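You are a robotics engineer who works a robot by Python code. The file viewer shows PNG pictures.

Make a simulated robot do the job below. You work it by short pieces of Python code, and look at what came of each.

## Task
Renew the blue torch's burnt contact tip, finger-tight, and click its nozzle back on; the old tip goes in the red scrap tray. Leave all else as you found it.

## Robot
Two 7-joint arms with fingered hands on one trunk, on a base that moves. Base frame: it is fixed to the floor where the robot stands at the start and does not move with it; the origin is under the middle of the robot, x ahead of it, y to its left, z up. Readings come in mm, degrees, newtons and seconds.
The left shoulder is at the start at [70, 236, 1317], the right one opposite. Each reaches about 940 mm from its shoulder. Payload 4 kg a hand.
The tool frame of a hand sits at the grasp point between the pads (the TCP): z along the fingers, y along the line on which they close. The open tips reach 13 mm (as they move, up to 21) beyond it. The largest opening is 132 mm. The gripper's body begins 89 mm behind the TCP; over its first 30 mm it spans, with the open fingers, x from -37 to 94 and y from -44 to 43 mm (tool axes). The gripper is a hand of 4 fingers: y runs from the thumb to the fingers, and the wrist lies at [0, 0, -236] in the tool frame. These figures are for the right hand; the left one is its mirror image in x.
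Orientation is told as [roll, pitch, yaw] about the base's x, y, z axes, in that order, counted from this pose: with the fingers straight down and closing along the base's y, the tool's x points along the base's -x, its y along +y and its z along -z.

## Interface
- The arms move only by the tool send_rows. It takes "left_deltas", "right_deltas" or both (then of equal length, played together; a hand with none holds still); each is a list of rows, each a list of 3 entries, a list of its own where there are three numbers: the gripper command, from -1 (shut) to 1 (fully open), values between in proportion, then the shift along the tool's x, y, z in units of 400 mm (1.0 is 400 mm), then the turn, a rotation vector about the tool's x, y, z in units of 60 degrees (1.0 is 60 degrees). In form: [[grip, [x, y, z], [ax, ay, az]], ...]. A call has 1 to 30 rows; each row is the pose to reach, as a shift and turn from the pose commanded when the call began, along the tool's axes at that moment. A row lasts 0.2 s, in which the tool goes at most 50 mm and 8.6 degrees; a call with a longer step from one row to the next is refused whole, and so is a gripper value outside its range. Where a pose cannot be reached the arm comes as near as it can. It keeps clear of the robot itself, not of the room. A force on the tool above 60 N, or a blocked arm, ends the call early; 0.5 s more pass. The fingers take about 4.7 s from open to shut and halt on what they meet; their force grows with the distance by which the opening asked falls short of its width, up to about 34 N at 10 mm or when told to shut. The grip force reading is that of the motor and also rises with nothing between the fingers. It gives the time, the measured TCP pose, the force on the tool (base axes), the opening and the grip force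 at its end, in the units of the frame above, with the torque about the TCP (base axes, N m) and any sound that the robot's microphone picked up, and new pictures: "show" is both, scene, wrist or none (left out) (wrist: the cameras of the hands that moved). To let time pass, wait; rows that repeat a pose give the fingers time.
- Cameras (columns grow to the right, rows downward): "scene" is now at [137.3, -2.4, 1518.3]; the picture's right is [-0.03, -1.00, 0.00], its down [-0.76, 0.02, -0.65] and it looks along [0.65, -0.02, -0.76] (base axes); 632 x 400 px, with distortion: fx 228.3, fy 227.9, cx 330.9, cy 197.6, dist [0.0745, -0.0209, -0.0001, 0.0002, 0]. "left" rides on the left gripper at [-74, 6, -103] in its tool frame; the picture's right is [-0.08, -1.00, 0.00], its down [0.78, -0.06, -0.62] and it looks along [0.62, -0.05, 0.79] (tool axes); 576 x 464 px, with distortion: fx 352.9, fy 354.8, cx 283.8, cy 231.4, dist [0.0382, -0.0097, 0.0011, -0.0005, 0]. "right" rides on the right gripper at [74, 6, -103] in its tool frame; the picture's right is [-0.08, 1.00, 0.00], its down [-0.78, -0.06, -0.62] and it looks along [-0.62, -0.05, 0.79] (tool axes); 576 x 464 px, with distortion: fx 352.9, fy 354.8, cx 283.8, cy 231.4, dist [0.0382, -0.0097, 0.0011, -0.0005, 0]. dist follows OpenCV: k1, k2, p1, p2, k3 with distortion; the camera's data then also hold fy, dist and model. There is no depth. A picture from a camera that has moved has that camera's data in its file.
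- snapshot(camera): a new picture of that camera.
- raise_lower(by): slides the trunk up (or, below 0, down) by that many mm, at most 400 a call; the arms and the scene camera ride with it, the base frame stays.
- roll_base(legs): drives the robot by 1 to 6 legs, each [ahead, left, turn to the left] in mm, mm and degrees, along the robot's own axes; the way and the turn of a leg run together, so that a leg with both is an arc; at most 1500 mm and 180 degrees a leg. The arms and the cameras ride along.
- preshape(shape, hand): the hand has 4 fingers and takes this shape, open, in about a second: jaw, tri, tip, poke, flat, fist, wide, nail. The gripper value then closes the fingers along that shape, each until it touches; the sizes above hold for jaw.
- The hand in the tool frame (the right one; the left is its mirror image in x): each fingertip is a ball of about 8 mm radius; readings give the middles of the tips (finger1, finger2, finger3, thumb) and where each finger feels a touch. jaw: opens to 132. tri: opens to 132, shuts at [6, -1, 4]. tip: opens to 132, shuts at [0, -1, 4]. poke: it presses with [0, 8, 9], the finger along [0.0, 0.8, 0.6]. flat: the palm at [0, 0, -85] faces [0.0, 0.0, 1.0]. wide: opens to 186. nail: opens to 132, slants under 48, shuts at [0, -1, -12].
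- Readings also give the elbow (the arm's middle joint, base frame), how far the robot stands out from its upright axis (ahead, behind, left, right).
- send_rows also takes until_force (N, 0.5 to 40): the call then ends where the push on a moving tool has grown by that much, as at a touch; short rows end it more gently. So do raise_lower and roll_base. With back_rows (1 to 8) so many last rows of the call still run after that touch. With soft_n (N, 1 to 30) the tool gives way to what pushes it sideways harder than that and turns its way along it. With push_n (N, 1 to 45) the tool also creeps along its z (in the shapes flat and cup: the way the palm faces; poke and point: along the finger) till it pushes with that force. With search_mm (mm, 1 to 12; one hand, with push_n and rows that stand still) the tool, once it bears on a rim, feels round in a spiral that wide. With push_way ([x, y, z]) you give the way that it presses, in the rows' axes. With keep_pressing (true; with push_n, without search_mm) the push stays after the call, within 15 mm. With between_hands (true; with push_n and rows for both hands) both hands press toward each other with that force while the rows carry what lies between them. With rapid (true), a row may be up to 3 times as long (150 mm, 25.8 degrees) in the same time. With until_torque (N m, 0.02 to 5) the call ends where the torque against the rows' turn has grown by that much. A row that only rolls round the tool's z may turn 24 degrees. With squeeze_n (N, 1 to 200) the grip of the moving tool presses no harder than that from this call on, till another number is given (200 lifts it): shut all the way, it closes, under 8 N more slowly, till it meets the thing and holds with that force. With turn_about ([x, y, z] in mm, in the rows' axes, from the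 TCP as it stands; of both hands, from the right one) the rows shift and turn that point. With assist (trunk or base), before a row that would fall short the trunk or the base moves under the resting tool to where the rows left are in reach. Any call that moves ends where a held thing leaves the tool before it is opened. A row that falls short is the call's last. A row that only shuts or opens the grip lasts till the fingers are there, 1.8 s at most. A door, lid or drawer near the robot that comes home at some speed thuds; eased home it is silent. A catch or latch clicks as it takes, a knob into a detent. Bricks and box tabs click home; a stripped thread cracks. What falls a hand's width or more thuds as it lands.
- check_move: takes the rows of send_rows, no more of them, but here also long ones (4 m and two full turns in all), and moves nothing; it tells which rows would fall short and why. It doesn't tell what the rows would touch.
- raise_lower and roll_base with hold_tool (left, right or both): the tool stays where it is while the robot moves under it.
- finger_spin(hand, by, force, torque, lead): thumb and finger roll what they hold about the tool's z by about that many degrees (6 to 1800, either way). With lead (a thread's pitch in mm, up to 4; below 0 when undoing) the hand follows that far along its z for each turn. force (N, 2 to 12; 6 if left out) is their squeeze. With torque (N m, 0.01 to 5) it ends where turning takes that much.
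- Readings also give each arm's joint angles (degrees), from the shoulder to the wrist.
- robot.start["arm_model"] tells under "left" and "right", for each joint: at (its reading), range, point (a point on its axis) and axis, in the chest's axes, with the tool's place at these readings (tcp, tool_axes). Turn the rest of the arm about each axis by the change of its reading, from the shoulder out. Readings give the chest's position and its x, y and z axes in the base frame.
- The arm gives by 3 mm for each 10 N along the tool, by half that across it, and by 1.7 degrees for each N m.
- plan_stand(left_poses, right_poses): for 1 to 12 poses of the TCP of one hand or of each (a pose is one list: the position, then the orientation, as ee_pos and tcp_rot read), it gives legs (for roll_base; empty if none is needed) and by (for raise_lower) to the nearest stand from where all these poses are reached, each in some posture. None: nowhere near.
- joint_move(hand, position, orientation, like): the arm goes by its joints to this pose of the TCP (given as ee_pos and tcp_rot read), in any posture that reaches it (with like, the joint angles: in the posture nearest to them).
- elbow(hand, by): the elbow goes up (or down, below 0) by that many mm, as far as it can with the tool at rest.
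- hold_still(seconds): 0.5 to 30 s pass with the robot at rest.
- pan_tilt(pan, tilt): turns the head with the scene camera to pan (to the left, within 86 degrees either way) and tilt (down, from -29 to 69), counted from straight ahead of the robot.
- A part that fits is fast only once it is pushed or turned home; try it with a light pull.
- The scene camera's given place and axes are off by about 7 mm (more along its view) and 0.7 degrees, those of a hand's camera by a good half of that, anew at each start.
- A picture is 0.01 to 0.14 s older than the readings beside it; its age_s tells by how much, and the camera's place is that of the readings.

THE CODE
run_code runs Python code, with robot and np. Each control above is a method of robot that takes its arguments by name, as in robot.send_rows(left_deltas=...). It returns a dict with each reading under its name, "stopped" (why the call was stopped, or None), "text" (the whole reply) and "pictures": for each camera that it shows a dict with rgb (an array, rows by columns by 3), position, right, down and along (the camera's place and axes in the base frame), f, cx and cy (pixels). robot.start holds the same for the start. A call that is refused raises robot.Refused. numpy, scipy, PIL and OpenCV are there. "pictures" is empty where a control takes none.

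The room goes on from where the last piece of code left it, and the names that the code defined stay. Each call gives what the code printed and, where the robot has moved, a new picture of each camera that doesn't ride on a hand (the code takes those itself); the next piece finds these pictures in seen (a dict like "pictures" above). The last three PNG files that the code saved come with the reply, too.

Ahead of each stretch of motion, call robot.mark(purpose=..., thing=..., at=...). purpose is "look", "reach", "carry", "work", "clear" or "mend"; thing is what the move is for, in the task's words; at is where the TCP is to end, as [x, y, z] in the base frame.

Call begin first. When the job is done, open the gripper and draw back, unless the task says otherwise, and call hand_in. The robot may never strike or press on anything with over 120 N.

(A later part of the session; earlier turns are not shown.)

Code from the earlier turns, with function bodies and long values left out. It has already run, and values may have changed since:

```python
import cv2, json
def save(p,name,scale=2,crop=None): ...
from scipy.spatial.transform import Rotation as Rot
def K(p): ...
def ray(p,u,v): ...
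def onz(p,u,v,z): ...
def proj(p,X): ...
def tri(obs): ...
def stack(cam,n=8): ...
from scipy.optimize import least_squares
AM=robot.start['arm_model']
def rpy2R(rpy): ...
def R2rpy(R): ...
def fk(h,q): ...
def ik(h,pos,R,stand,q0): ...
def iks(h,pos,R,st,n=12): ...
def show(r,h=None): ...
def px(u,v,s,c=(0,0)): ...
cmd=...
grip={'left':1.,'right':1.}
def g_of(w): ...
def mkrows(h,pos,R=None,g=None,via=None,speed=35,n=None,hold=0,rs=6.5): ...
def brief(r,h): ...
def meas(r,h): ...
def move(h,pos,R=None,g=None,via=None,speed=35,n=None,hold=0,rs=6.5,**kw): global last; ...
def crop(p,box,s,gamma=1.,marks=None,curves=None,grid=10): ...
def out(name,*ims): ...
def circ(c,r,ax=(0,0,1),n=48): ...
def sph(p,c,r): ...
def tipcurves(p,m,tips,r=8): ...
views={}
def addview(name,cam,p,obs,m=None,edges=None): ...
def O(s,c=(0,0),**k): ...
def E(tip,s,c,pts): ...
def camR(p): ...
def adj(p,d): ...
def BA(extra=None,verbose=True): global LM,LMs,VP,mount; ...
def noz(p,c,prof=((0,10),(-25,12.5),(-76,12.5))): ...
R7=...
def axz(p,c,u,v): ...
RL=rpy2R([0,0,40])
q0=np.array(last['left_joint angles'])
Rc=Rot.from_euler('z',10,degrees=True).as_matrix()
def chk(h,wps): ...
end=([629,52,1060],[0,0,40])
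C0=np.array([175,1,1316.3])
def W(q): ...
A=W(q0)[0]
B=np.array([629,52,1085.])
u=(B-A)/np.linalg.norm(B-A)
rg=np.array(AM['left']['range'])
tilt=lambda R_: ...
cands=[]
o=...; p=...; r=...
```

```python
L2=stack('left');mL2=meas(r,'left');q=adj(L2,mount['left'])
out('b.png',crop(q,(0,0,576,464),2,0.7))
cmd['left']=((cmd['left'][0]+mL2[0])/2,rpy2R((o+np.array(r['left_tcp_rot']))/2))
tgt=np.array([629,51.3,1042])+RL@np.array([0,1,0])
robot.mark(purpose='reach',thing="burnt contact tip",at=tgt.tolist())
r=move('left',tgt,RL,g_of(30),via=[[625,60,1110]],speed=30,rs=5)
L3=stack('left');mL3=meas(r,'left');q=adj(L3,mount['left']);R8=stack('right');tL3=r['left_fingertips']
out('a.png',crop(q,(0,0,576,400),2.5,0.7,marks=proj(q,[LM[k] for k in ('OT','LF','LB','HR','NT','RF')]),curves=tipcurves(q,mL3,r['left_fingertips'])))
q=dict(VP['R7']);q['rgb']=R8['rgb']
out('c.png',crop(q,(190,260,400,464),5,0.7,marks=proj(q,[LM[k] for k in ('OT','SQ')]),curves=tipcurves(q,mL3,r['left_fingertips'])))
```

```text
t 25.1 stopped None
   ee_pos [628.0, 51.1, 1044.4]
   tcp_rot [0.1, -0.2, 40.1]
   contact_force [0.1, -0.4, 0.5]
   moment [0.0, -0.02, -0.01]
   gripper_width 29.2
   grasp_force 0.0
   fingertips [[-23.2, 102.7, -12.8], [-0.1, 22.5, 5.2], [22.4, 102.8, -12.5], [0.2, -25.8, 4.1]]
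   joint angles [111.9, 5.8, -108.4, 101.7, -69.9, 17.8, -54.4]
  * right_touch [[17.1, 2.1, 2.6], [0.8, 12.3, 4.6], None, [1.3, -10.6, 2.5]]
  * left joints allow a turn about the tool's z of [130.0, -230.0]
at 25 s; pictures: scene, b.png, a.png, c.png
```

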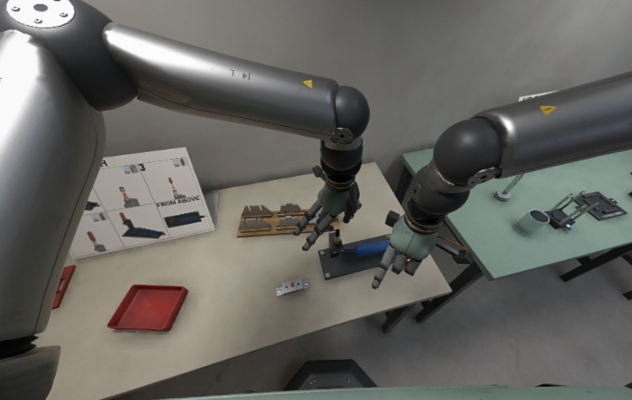

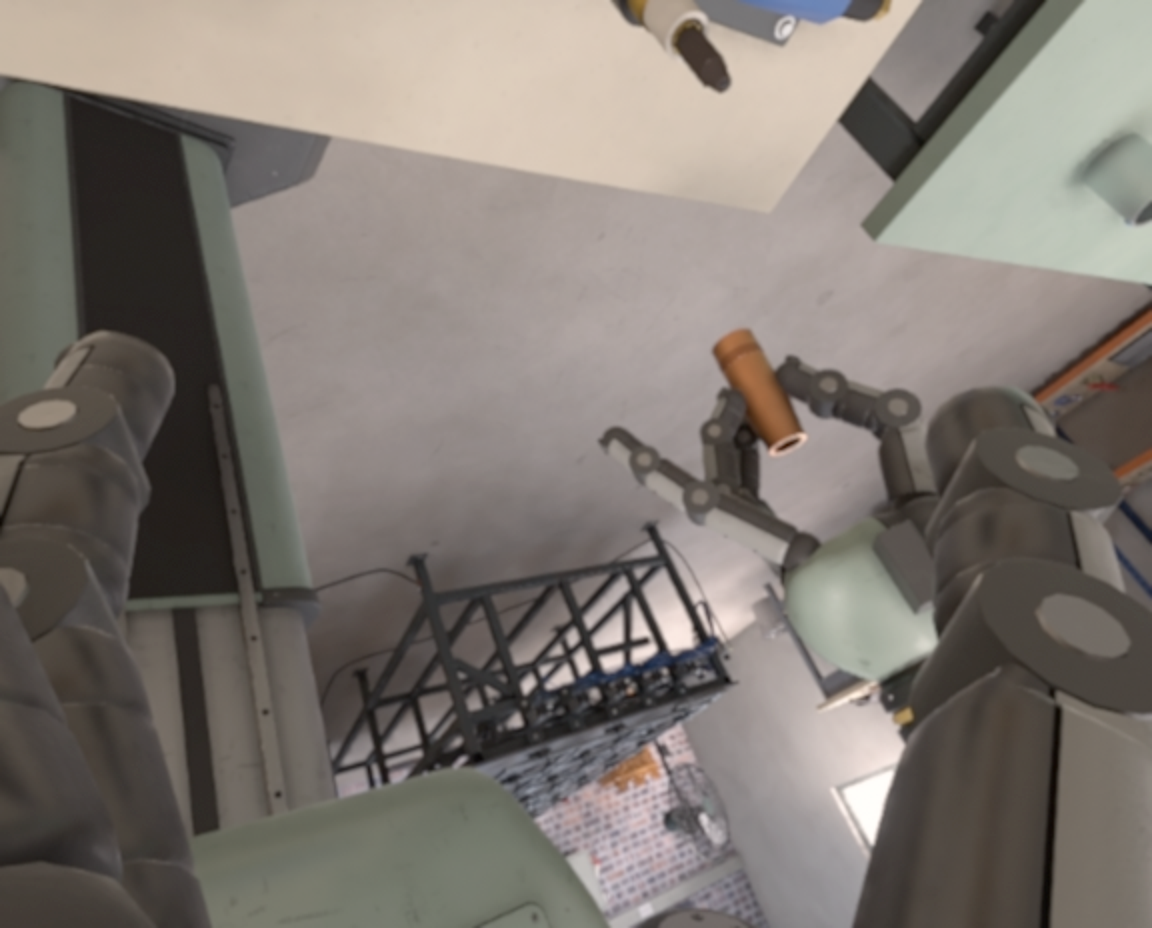

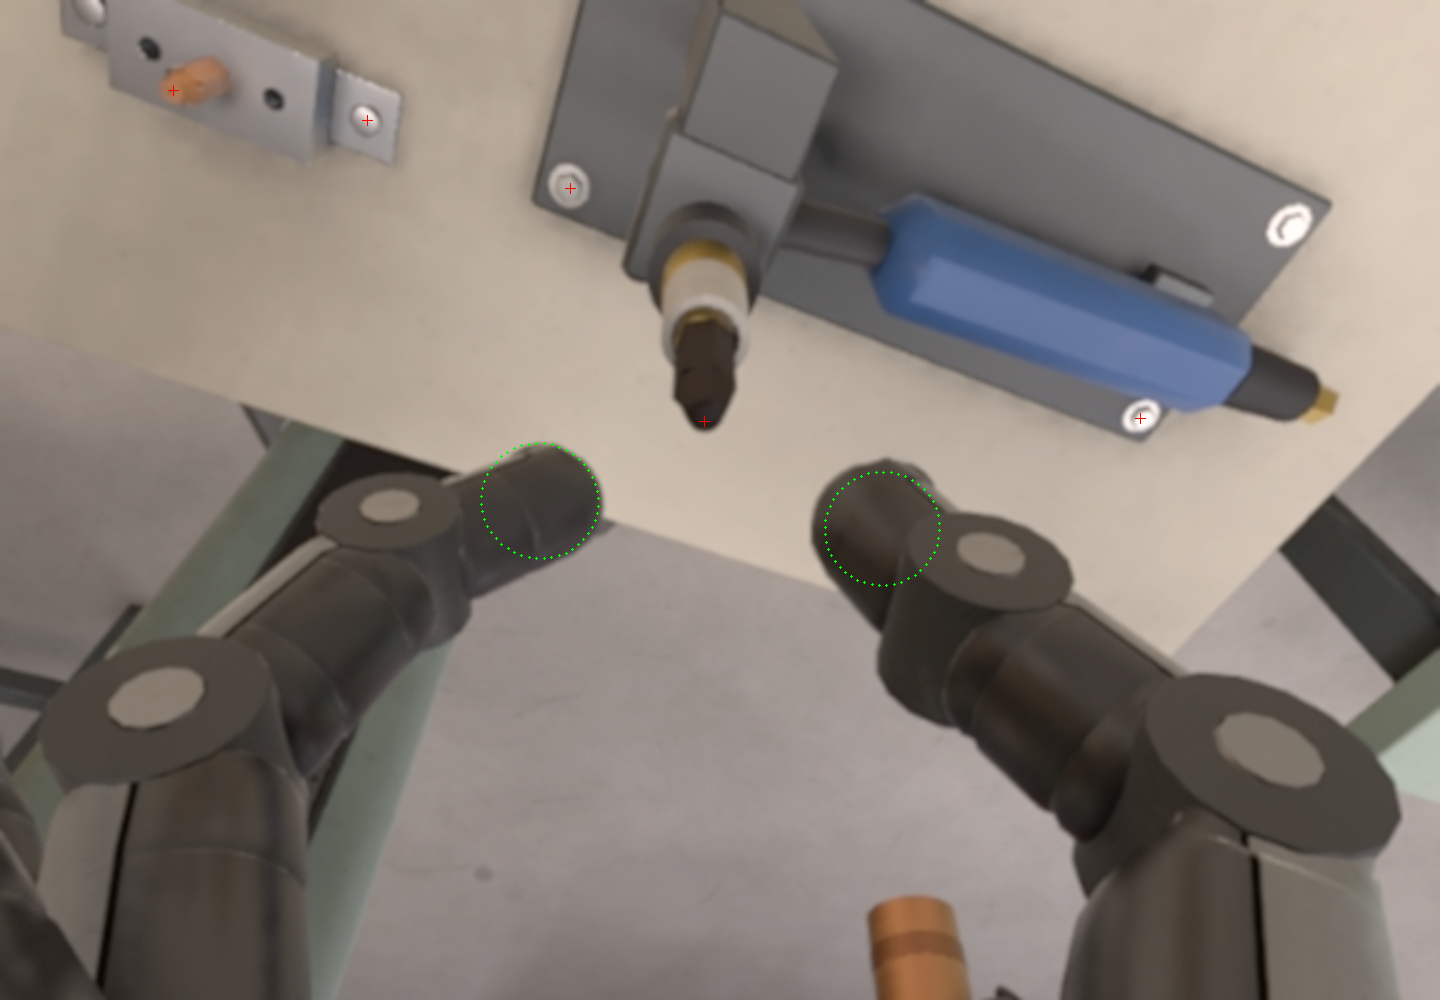

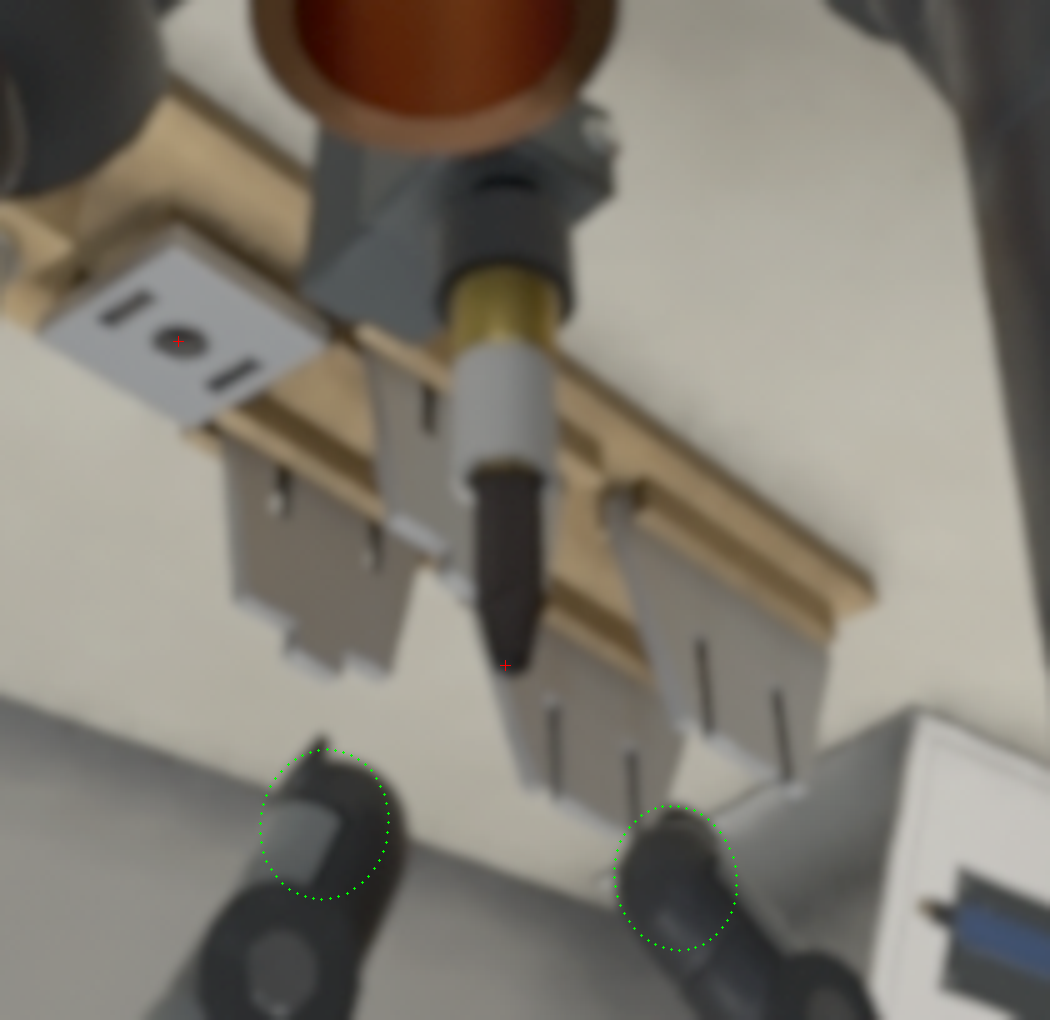

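```python
addview('L3','left',L3,O(2.5,LF=(568,186),RB=(1289,225),RF=(1141,415),HR=(367,120),hR=(274,99),hL=(150,48),NT=(173,90),PRF=(1144,438),D=(705,334)),mL3,
        E([0,22.7,5],2.5,(0,0),[(604,500),(585,458),(585,540)]))
addview('L2','left',L2,O(2,RF=(784,27),T1=(770,211),D=(687,33)),mL2)
BA()
out('a.png',crop(L3,(250,75,315,185),9,0.45),crop(L3,(45,5,125,60),10,0.8))
def toolpose(name):
    # tool pose that the fitted camera pose implies
    v=views[name];a=adj(v['p'],mount[v['cam']]);b=VP[name];dR=camR(b)@camR(a).T
    return b['position']+dR@(v['m'][0]-a['position']),dR@v['m'][1]
tp=toolpose('L3');print(tp[0],R2rpy(tp[1]),cmd['left'][0],tp[1].T@(LM['D']-tp[0]))
```

```text
R0 {'RF': 0.7, 'HR': 0.1, 'T1': 0.1, 'T2': 0.3, 'PRF': 0.2}
   edges [ 0.26  0.26  0.11  0.13  0.08 -0.78  0.68  0.12  0.35 -0.53]
R1 {'RF': 0.3, 'RB': 0.2, 'PIN': 0.3, 'CS1': 0.6, 'CS2': 0.4, 'T2': 0.2, 'PRF': 0.2, 'BFR': 0.2, 'N': 0.3, 'OT': 0.2}
R2 {'LF': 0.4, 'RB': 0.1, 'LB': 0.2, 'HR': 0.7, 'HL': 0.2, 'hR': 0.3, 'PIN': 0.3, 'SQ': 0.2, 'CS1': 0.4, 'CS2': 0.4, 'BFR': 0.3, 'N': 0.4, 'NT': 0.2, 'OT': 0.2}
   edges [ 0.26  0.45  0.8   0.1  -0.05  0.14  0.07 -0.49  0.5 ]
L0 {'TR': 0.0}
   edges [ 0.48 -0.01 -0.24  0.09 -0.02 -0.38 -0.12 -0.15 -0.21 -0.6 ]
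L1 {'LF': 0.3, 'HR': 0.4, 'HL': 0.2, 'hR': 0.3, 'hL': 0.3, 'TR': 0.0, 'NT': 0.3}
S1 {'LF': 0.2, 'LB': 0.2, 'RB': 0.3, 'RF': 0.3, 'HR': 0.6, 'HL': 0.3, 'hR': 0.3, 'hL': 0.3, 'N': 0.2, 'SQ': 0.3, 'CS1': 0.2, 'CS2': 0.2, 'PRF': 0.3, 'T1': 0.3, 'T2': 0.1}
S0 {'LF': 0.2, 'LB': 0.0, 'HR': 0.4, 'HL': 0.5, 'hR': 0.0, 'hL': 0.3, 'N': 0.1, 'SQ': 0.4, 'T1': 0.5, 'T2': 0.4}
R3 {'N': 0.2, 'CS1': 0.2, 'CS2': 0.6, 'hR': 0.6, 'HR': 1.1, 'OT': 0.4}
R6 {'CS1': 0.2, 'CS2': 0.4, 'hR': 0.5, 'HR': 0.3, 'LB': 0.2, 'BFR': 0.3, 'NT': 0.4, 'D': 0.3}
R7 {'RF': 0.5, 'RB': 0.3, 'PRF': 0.4, 'PIN': 0.5, 'SQ': 0.3, 'D': 0.3, 'OT': 0.5}
L3 {'LF': 0.3, 'RB': 0.1, 'RF': 0.2, 'HR': 0.2, 'hR': 0.4, 'hL': 0.0, 'NT': 0.3, 'PRF': 0.5, 'D': 0.1}
   edges [0.8  0.53 0.24]
L2 {'RF': 0.2, 'T1': 0.1, 'D': 0.1}
scene [-4.21 -4.2  -9.24 -0.12  0.25  0.01] +- [2.92 2.72 2.64 0.22 0.22 0.21]
left [1.49 2.07 5.77 0.01 0.12 0.26] +- [0.66 0.71 0.88 0.19 0.17 0.17]
right [ 3.36 -1.15  3.93  0.01  0.24 -0.15] +- [0.53 0.56 0.81 0.16 0.15 0.16]
BFR [759.49  56.69 802.63] [2.11 1.25 3.79]
CS1 [620.96  35.35 916.4 ] [0.77 0.75 1.74]
CS2 [611.23  57.31 918.11] [0.75 0.82 1.85]
D [629.82  52.29 983.96] [0.65 0.65 0.88]
HL [517.24 214.02 804.37] [1.08 1.19 1.94]
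HR [550.45 136.1  805.85] [0.94 1.   1.73]
LB [658.53 106.23 810.2 ] [1.4  1.37 4.17]
LF [583.61  74.39 810.73] [0.93 0.92 1.9 ]
N [ 629.27   52.1  1019.16] [0.73 0.74 1.09]
NT [533.6  175.06 848.04] [0.93 1.01 1.6 ]
OT [ 630.08   52.59 1013.39] [0.7  0.73 1.03]
PIN [801.78  87.51 879.54] [1.81 1.3  2.19]
PRF [ 674.75 -166.45  805.58] [1.2  1.12 1.99]
RB [ 754.42 -121.24  810.06] [1.32 1.12 1.92]
RF [ 679.84 -153.07  809.56] [1.16 1.1  1.9 ]
SQ [787.67 156.3  832.73] [2.   1.67 2.69]
T1 [ 598.61 -306.96  799.26] [1.55 1.79 2.71]
T2 [1165.41  -66.11  799.75] [9.21 1.89 6.26]
TR [380.33 477.41 830.24] [3.41 3.15 7.86]
hL [526.8  191.65 821.39] [1.05 1.1  1.81]
hR [540.79 157.95 821.45] [0.94 1.02 1.69]
R0 [ 0.5   0.14  0.23 -0.09  0.01  0.11]
R1 [-0.89 -0.08  0.    0.09  0.03 -0.05]
R2 [ 0.09 -0.26 -0.15 -0.06 -0.06 -0.01]
L0 [-0.09  0.07 -0.01 -0.01 -0.02 -0.01]
L1 [ 0.13  0.13  0.04 -0.02  0.03 -0.01]
S1 [-0.05  0.01 -0.15 -0.    0.01 -0.01]
S0 [-0.11 -0.17  0.02 -0.01  0.01  0.01]
R3 [ 0.96 -0.18  0.71  0.01  0.04 -0.04]
R6 [ 0.26  0.81  0.64 -0.07 -0.   -0.03]
R7 [-0.54 -0.16 -0.49  0.09  0.01  0.05]
L3 [ 0.17  0.45  0.26 -0.01 -0.03  0.04]
L2 [0.07 0.26 0.08 0.01 0.03 0.02]
[ 627.7    50.65 1044.48] [ 0.1  -0.19 40.05] [ 628.36   52.07 1042.  ] [-2.48 -0.21 60.54]
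at 25 s; pictures: a.png
```

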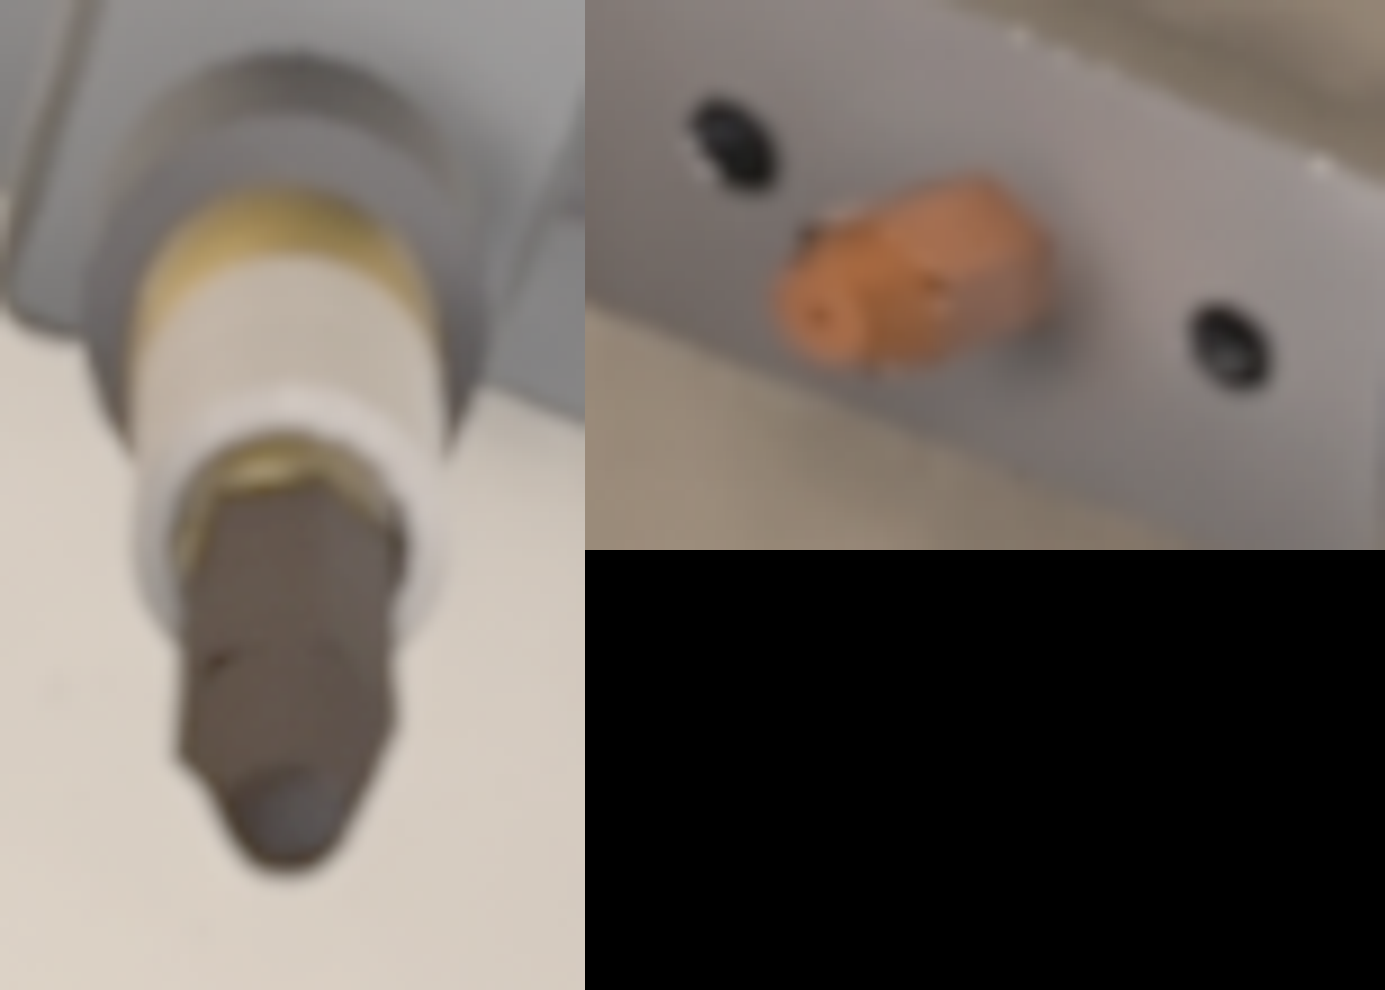

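```python
p,Rr=cmd['left'];tgt=p+Rr@np.array([-1.7,0.6,42.3])
robot.mark(purpose='reach',thing="burnt contact tip",at=tgt.tolist())
r=move('left',tgt,g=g_of(18),speed=14)
def both(r,tag=None):
    Lp=stack('left');Rp=stack('right');m=meas(r,'left');q=adj(Lp,mount['left'])
    a=crop(q,(210,130,360,290),5.5,0.55)
    b=crop(Rp,(245,320,335,420),8.8,0.5)
    out('a.png',a,b);return Lp,Rp,m
L4,R9,mL4=both(r)
out('b.png',crop(L4,(0,0,576,464),2.5,0.7))
```

```text
t 26.3 stopped None
   ee_pos [629.1, 53.9, 1000.7]
   tcp_rot [0.1, -0.1, 40.1]
   contact_force [-0.6, 0.5, -0.4]
   moment [-0.01, -0.03, 0.01]
   gripper_width 16.5
   grasp_force 0.1
   fingertips [[-22.5, 101.7, -11.2], [0.1, 16.8, 5.1], [23.5, 101.4, -12.2], [0.2, -17.9, 4.3]]
   joint angles [107.8, 5.1, -111.2, 100.7, -67.6, 13.6, -54.9]
  * right_touch [[17.4, 1.3, 1.9], [0.2, 13.1, 3.7], None, [2.4, -10.8, 3.2]]
  * left joints allow a turn about the tool's z of [140.0, -230.0]
at 26 s; pictures: scene, a.png, b.png
```

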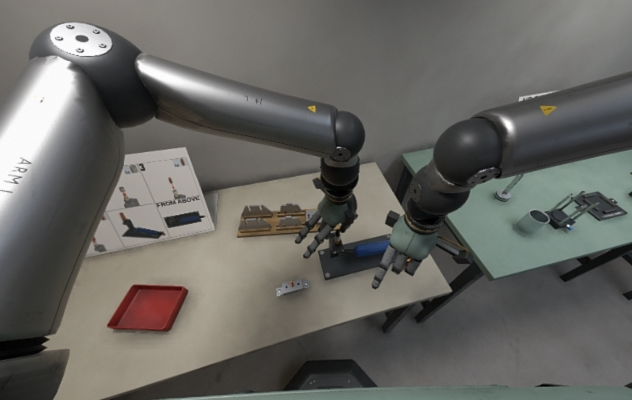

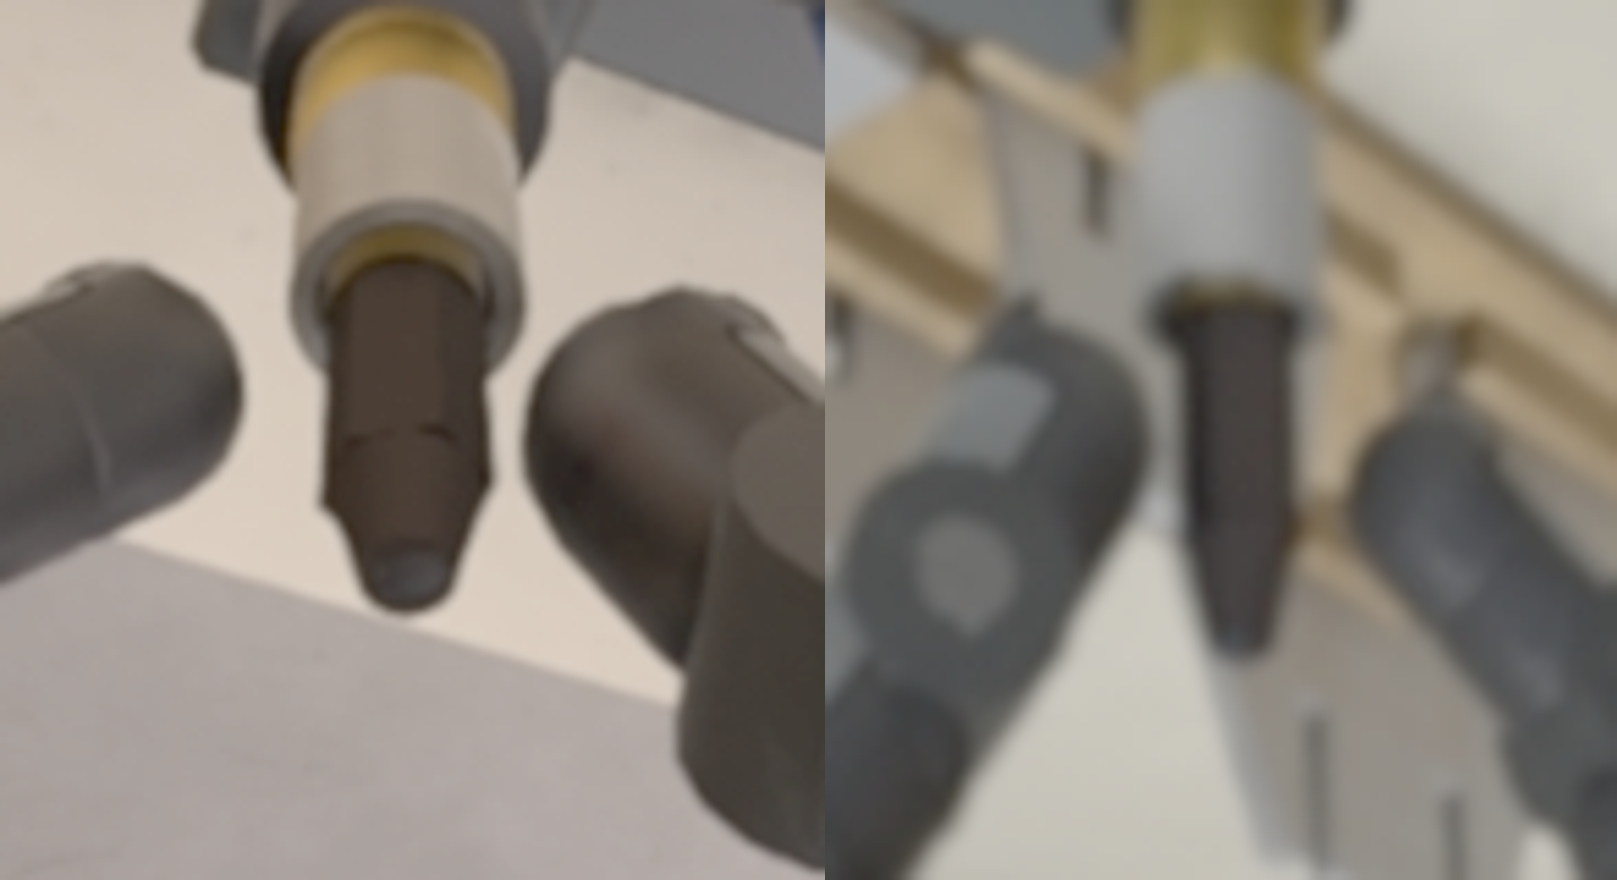

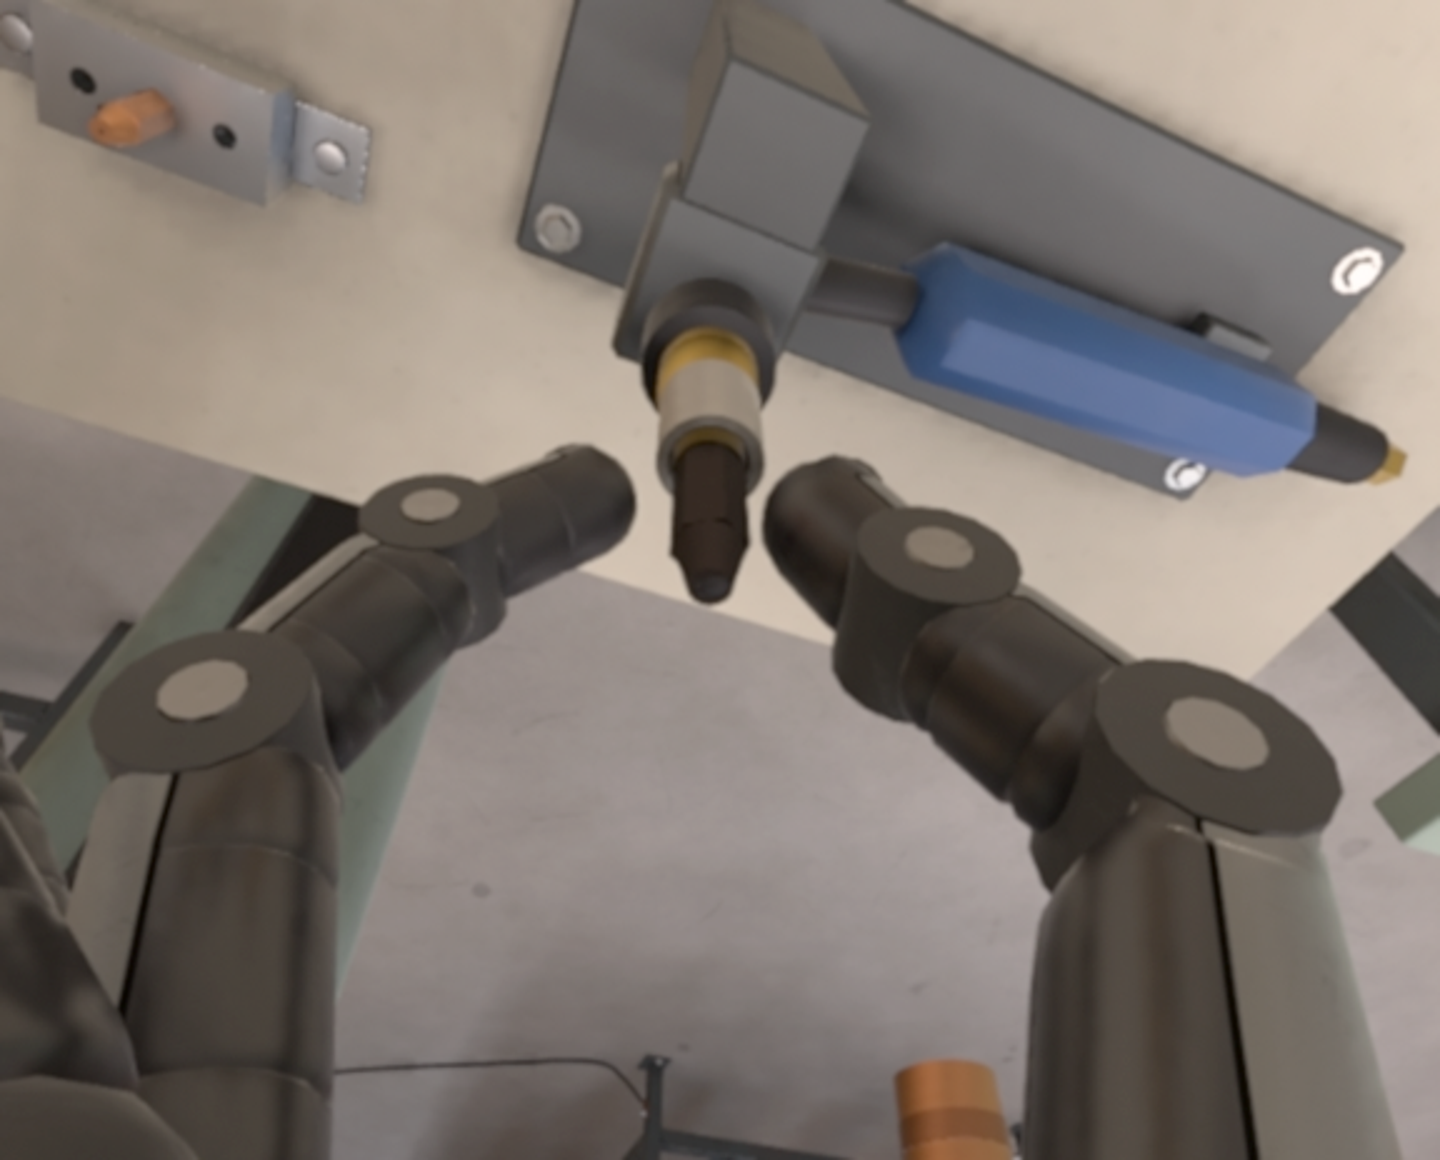

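```python
addview('L4','left',L4,{**O(2.5,LF=(557,229),RB=(1357,271),RF=(1185,473),HR=(330,157),HL=(15,34),hR=(224,135),hL=(83,80),NT=(104,131),PRF=(1188,498),T1=(1237,693)),**O(5.5,(210,130),D=(408,299))},mL4)
del views['L4']['obs']['T1']
addview('R9','right',R9,{})
# landmarks in R9 by the picture shift from R7
def shift(a,b,box):
    g=lambda p:cv2.cvtColor(p['rgb'],cv2.COLOR_RGB2GRAY).astype(np.float32)[box[1]:box[3],box[0]:box[2]]
    w=np.eye(2,3,dtype=np.float32);_,w=cv2.findTransformECC(g(a),g(b),w,cv2.MOTION_TRANSLATION,(3,100,1e-6),None,1);return w[:,2]
for k,uv in views['R7']['obs'].items():
    u_,v_=int(uv[0]),int(uv[1]);d=shift(R7,R9,(u_-10,v_-10,u_+10,v_+10)) if k not in('D','OT') else shift(R7,R9,(272,298,310,335))
    print(k,d);views['R9']['obs'][k]=tuple(np.array(uv)+d)
BA(verbose=False);print(mount,LM['D'],LM['OT'])
pl=lambda u,v:px(u,v,5.5,(210,130));pr=lambda u,v:px(u-825,v,8.8,(245,320))
mid,e=tri([(VP['L4'],*pl(384.5,413)),(VP['R9'],*pr(1250,461))])
top,e2=tri([(VP['L4'],*pl(406,572)),(VP['R9'],*pr(1238,622))])
tp=toolpose('L4');T=lambda X:tp[1].T@(X-tp[0])
print('mid',T(mid),e,'top',T(top),e2,'D',T(LM['D']),tp[0],cmd['left'][0])
```

```text
RF [0.25 0.66]
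RB [0.25 0.68]
PRF [0.32 1.33]
PIN [0.46 0.22]
SQ [0.23 0.24]
D [0.45 0.65]
OT [0.45 0.65]
{'scene': array([-4.38, -4.04, -9.18, -0.11,  0.24,  0.05]), 'left': array([1.54, 2.09, 6.01, 0.  , 0.08, 0.29]), 'right': array([ 3.24, -1.24,  3.72, -0.02,  0.27, -0.08])} [629.61  52.48 984.2 ] [ 629.98   52.8  1013.29]
mid [0.57 0.25 2.64] [np.float64(0.07924491025504994), np.float64(0.07924491025504089)] top [  1.71  -1.33 -12.01] [np.float64(0.27305744886101435), np.float64(0.2730574488611202)] D [ 0.08 -1.24 16.12] [ 628.87   53.43 1000.32] [629.27  53.62 999.7 ]
at 26 s; pictures: none, as the robot has not moved
```

```python
cOld=cmd['left']
robot.mark(purpose='work',thing="burnt contact tip",at=(cOld[0]+[0,0,1]).tolist())
r=robot.finger_spin(hand='left',by=-360,force=8,lead=-1);last=r;brief(r,'left')
L5,R10,mL5=both(r)
```

```text
t 69.0 stopped None
   ee_pos [632.3, 53.3, 1001.8]
   tcp_rot [-0.1, -1.4, 94.9]
   contact_force [0.5, -0.5, -0.1]
   moment [0.04, 0.0, -0.02]
   gripper_width 13.9
   grasp_force 0.1
   fingertips [[-23.1, 95.4, -6.8], [0.3, 15.8, 4.4], [22.9, 99.0, -9.4], [0.9, -16.9, 3.6]]
   joint angles [111.1, 2.6, -115.0, 100.0, -64.3, 16.6, 1.1]
  * left_mean force [0.17, 0.24, 0.79]
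  * right_mean force [-0.07, -0.01, -1.26]
  * right_touch [[16.9, 1.8, 2.8], [0.6, 11.9, 4.6], None, [2.2, -11.4, 3.0]]
  * fingers rolled -360.0
  * strokes 7
at 69 s; pictures: scene, a.png
```

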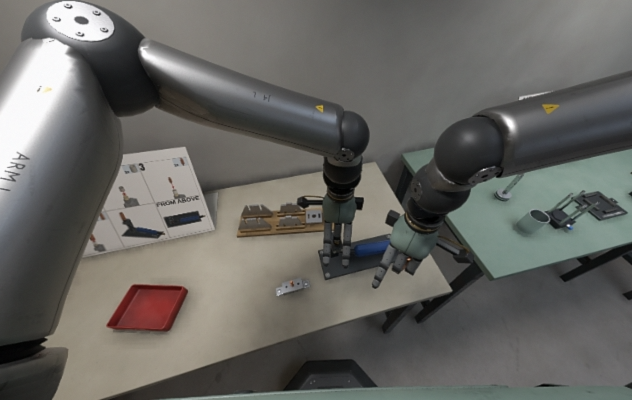

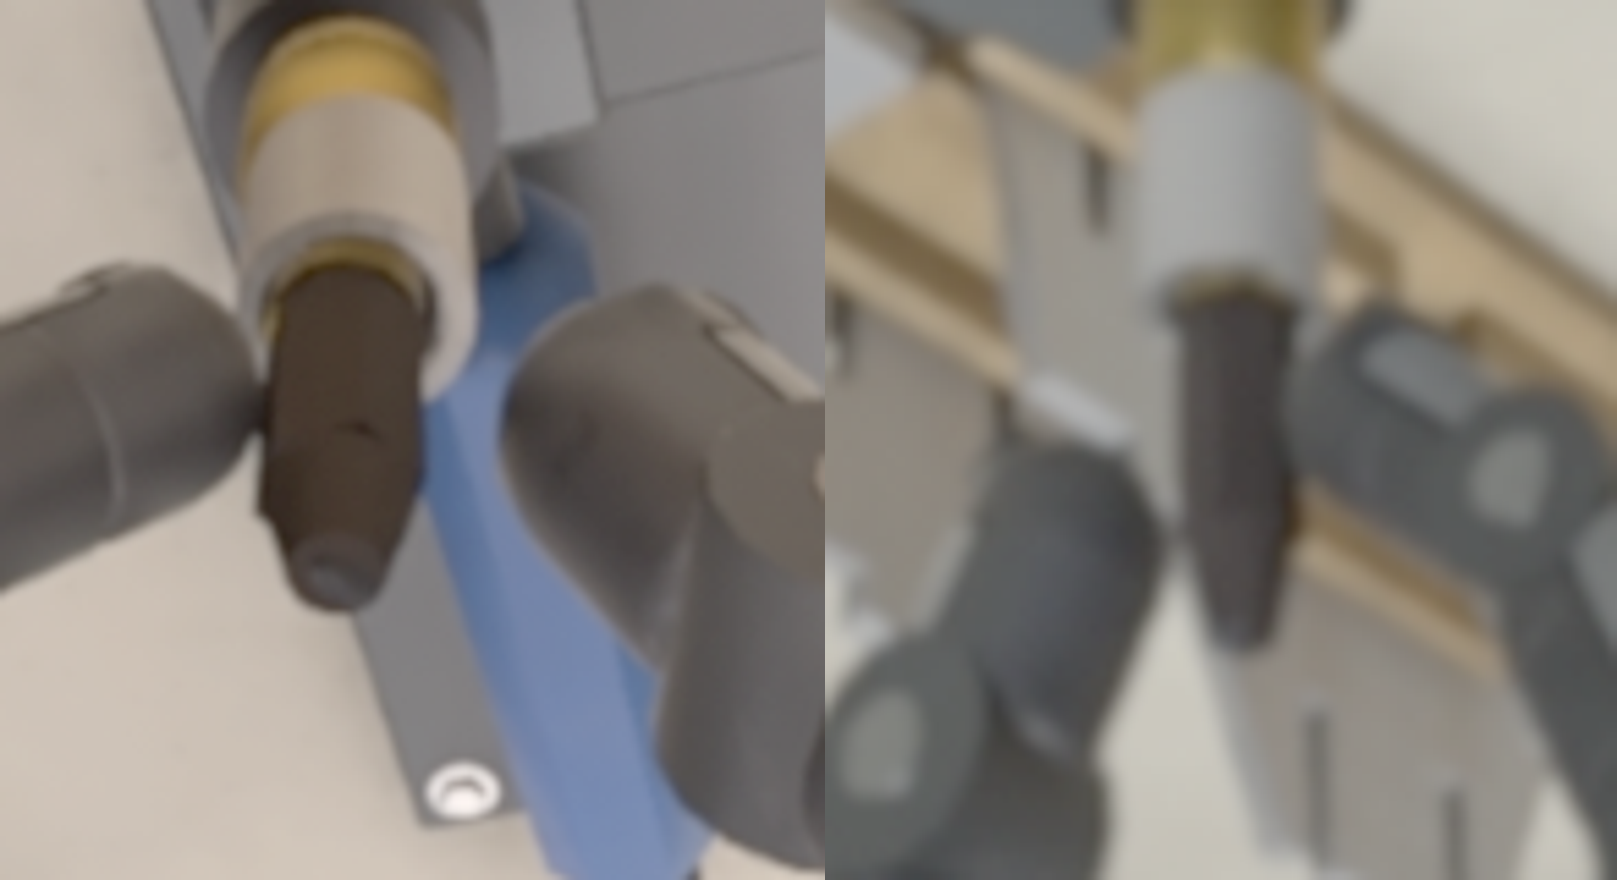

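```python
print(r['text'])
print('torch',shift(R9,R10,(272,298,310,335)),'top',shift(R9,R10,(286,388,298,399)))
out('a.png',crop(L4,(255,155,315,250),10,0.35),crop(L5,(245,155,305,250),10,0.35))
out('b.png',crop(R9,(270,335,315,405),14,0.4),crop(R10,(270,335,315,405),14,0.4))
out('c.png',crop(L5,(0,0,576,464),2.5,0.7))
```

```text
time: 69.0
left_ee_pos: [632.3, 53.3, 1001.8]
left_tcp_rot: [-0.1, -1.4, 94.9]
left_contact_force: [0.5, -0.5, -0.1]
left_mean force: [0.17, 0.24, 0.79]
left_moment: [0.04, 0.0, -0.02]
left_gripper_width: 13.9
left_grasp_force: 0.1
left_shape: tip
left_fingertips: [[-23.1, 95.4, -6.8], [0.3, 15.8, 4.4], [22.9, 99.0, -9.4], [0.9, -16.9, 3.6]]
left_joint angles: [111.1, 2.6, -115.0, 100.0, -64.3, 16.6, 1.1]
left_elbow: [520.1, 287.9, 1428.3]
right_ee_pos: [555.0, -99.9, 1041.1]
right_tcp_rot: [-0.1, 0.0, 64.9]
right_contact_force: [1.0, -0.6, -1.6]
right_mean force: [-0.07, -0.01, -1.26]
right_moment: [0.02, -0.01, 0.0]
right_gripper_width: 12.6
right_grasp_force: 24.9
right_shape: tri
right_fingertips: [[23.3, 1.4, 4.4], [0.2, 16.9, 4.1], [-24.1, 81.3, 2.0], [-0.5, -16.8, 3.4]]
right_touch: [[16.9, 1.8, 2.8], [0.6, 11.9, 4.6], -, [2.2, -11.4, 3.0]]
right_joint angles: [123.7, 37.9, -119.4, 139.5, -65.7, 11.3, 42.5]
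right_elbow: [557.2, -361.3, 1464.1]
trunk travel left (down, up): [-795.0, 145.0]
robot x, y, heading: [170.8, 0.1, 10.0]
stands out: [527.0, 288.0, 305.0, 507.0]
chest position: [174.6, -0.3, 1314.8]
chest axes: [[0.9845, 0.1753, -0.0035], [-0.1753, 0.9845, 0.001], [0.0037, -0.0004, 1.0]]
head pan, tilt: [-1.8, 49.4]
fingers rolled: -360.0
strokes: 7
torch [ 0.03 -0.58] top [ 0.23 -0.99]
at 69 s; pictures: a.png, b.png, c.png
```

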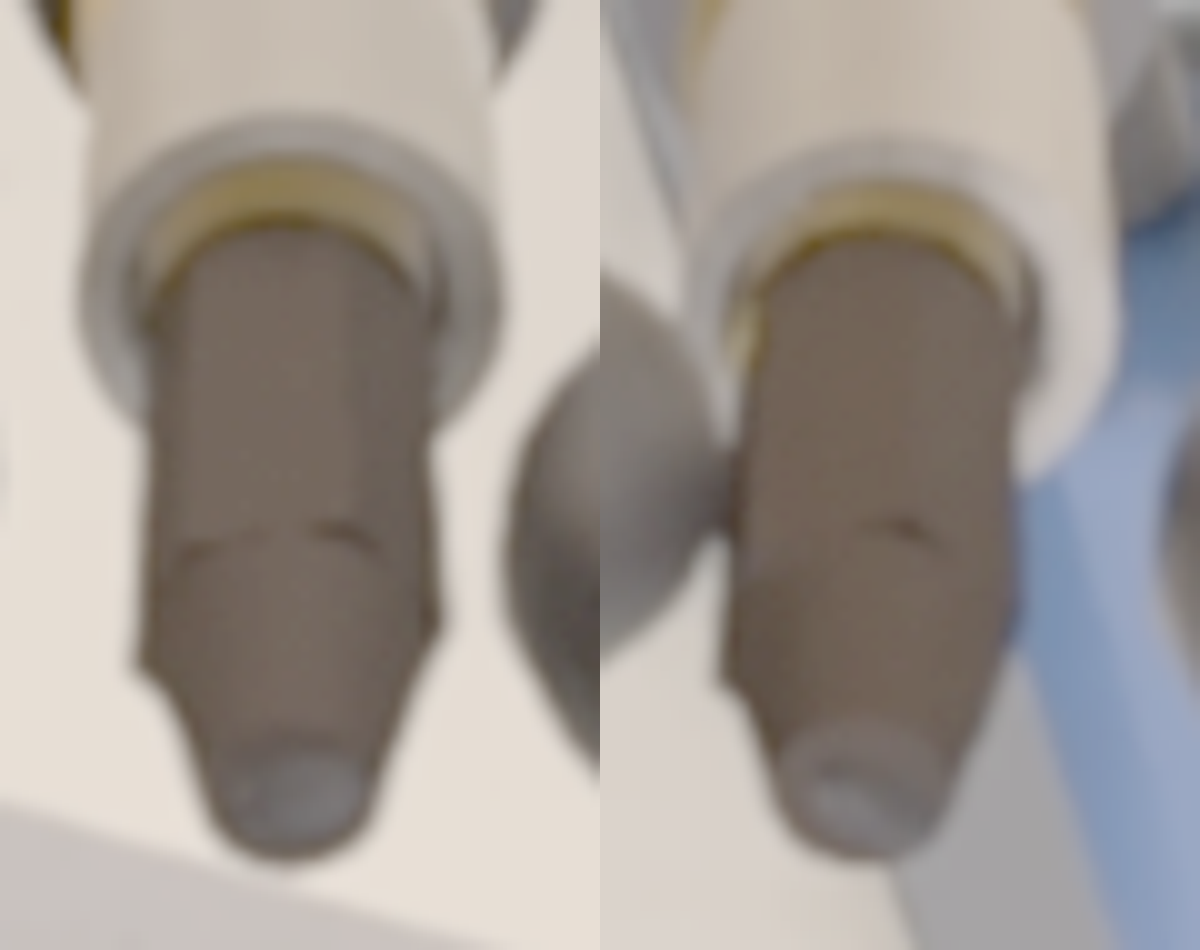

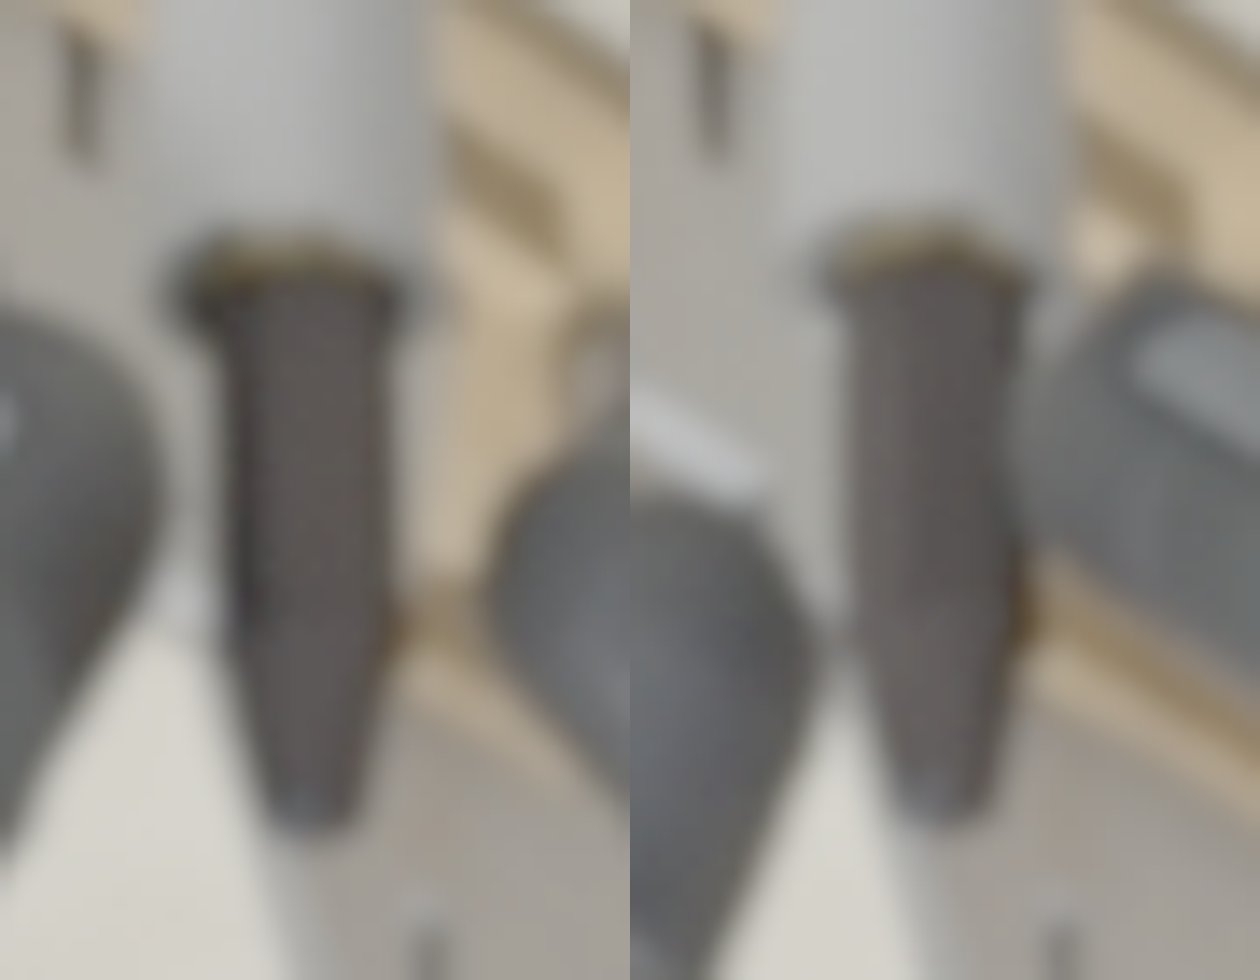

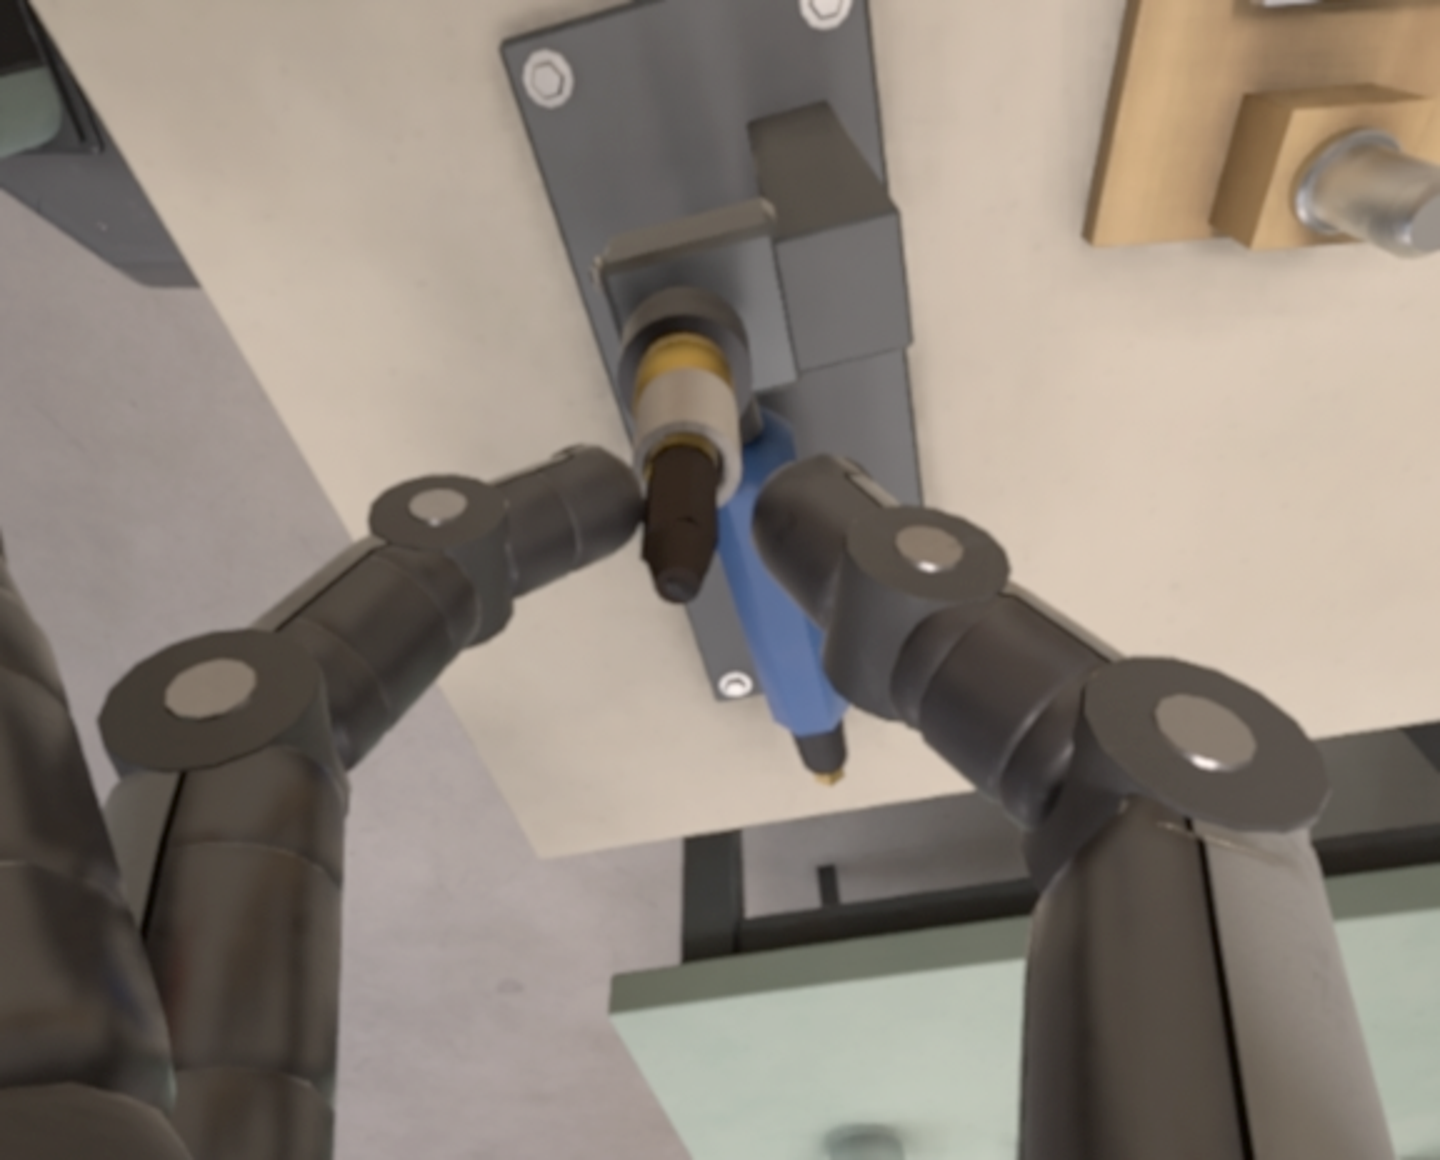

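```python
def getcmd(h):
    k=h+' fingertips at the last pose, as now bent (base frame)'
    f=lambda d:np.array(robot.check_move(**{h+'_deltas':[[grip[h],(np.array(d)/400).tolist(),[0,0,0]]]})[k],float)
    ds=[np.array(d,float) for d in [(0,0,0),(60,0,0),(-60,0,0),(0,60,0),(0,-60,0),(0,0,150),(0,0,-150),(30,30,100),(-30,-30,-100)]]
    tips=np.array(last[h+'_fingertips']);A=np.vstack([tips+d for d in ds]);B=np.vstack([f(d) for d in ds])
    R_,e=Rot.align_vectors(B-B.mean(0),A-A.mean(0));R_=R_.as_matrix()
    return B.mean(0)-R_@A.mean(0),R_,e/np.sqrt(len(A))
grip['left']=g_of(14)
c=getcmd('left');print(c[0],R2rpy(c[1]),c[2])
c2=getcmd('right');print(c2[0],R2rpy(c2[1]),c2[2])
addview('L5','left',L5,{**O(2.5,LF=(548,78),LB=(825,5),RF=(735,685),BFR=(1087,238),T1=(541,857),PRF=(718,698)),**O(10,(245,155),D=(303,322))},mL5)
BA(verbose=False);tp=toolpose('L5');print(tp[0],R2rpy(tp[1]),LM['D'],tp[1].T@(LM['D']-tp[0]),mount['left'])
tp=toolpose('L4');print(tp[0],R2rpy(tp[1]),tp[1].T@(LM['D']-tp[0]))
```

```text
[ 631.1    54.05 1001.74] [-0.13 -1.5  95.25] 0.8211158831076034
[ 554.13 -100.17 1042.2 ] [-0.17  0.09 65.12] 0.8319936494164658
[ 633.13   53.96 1002.2 ] [-0.2  -1.44 95.02] [629.52  52.34 984.18] [ 1.75  3.8  17.97] [ 1.53  1.93  5.81 -0.07  0.14  0.27]
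[ 628.62   53.32 1000.17] [ 0.14 -0.07 40.05] [-0.05 -1.37 15.99]
at 69 s; pictures: scene
```

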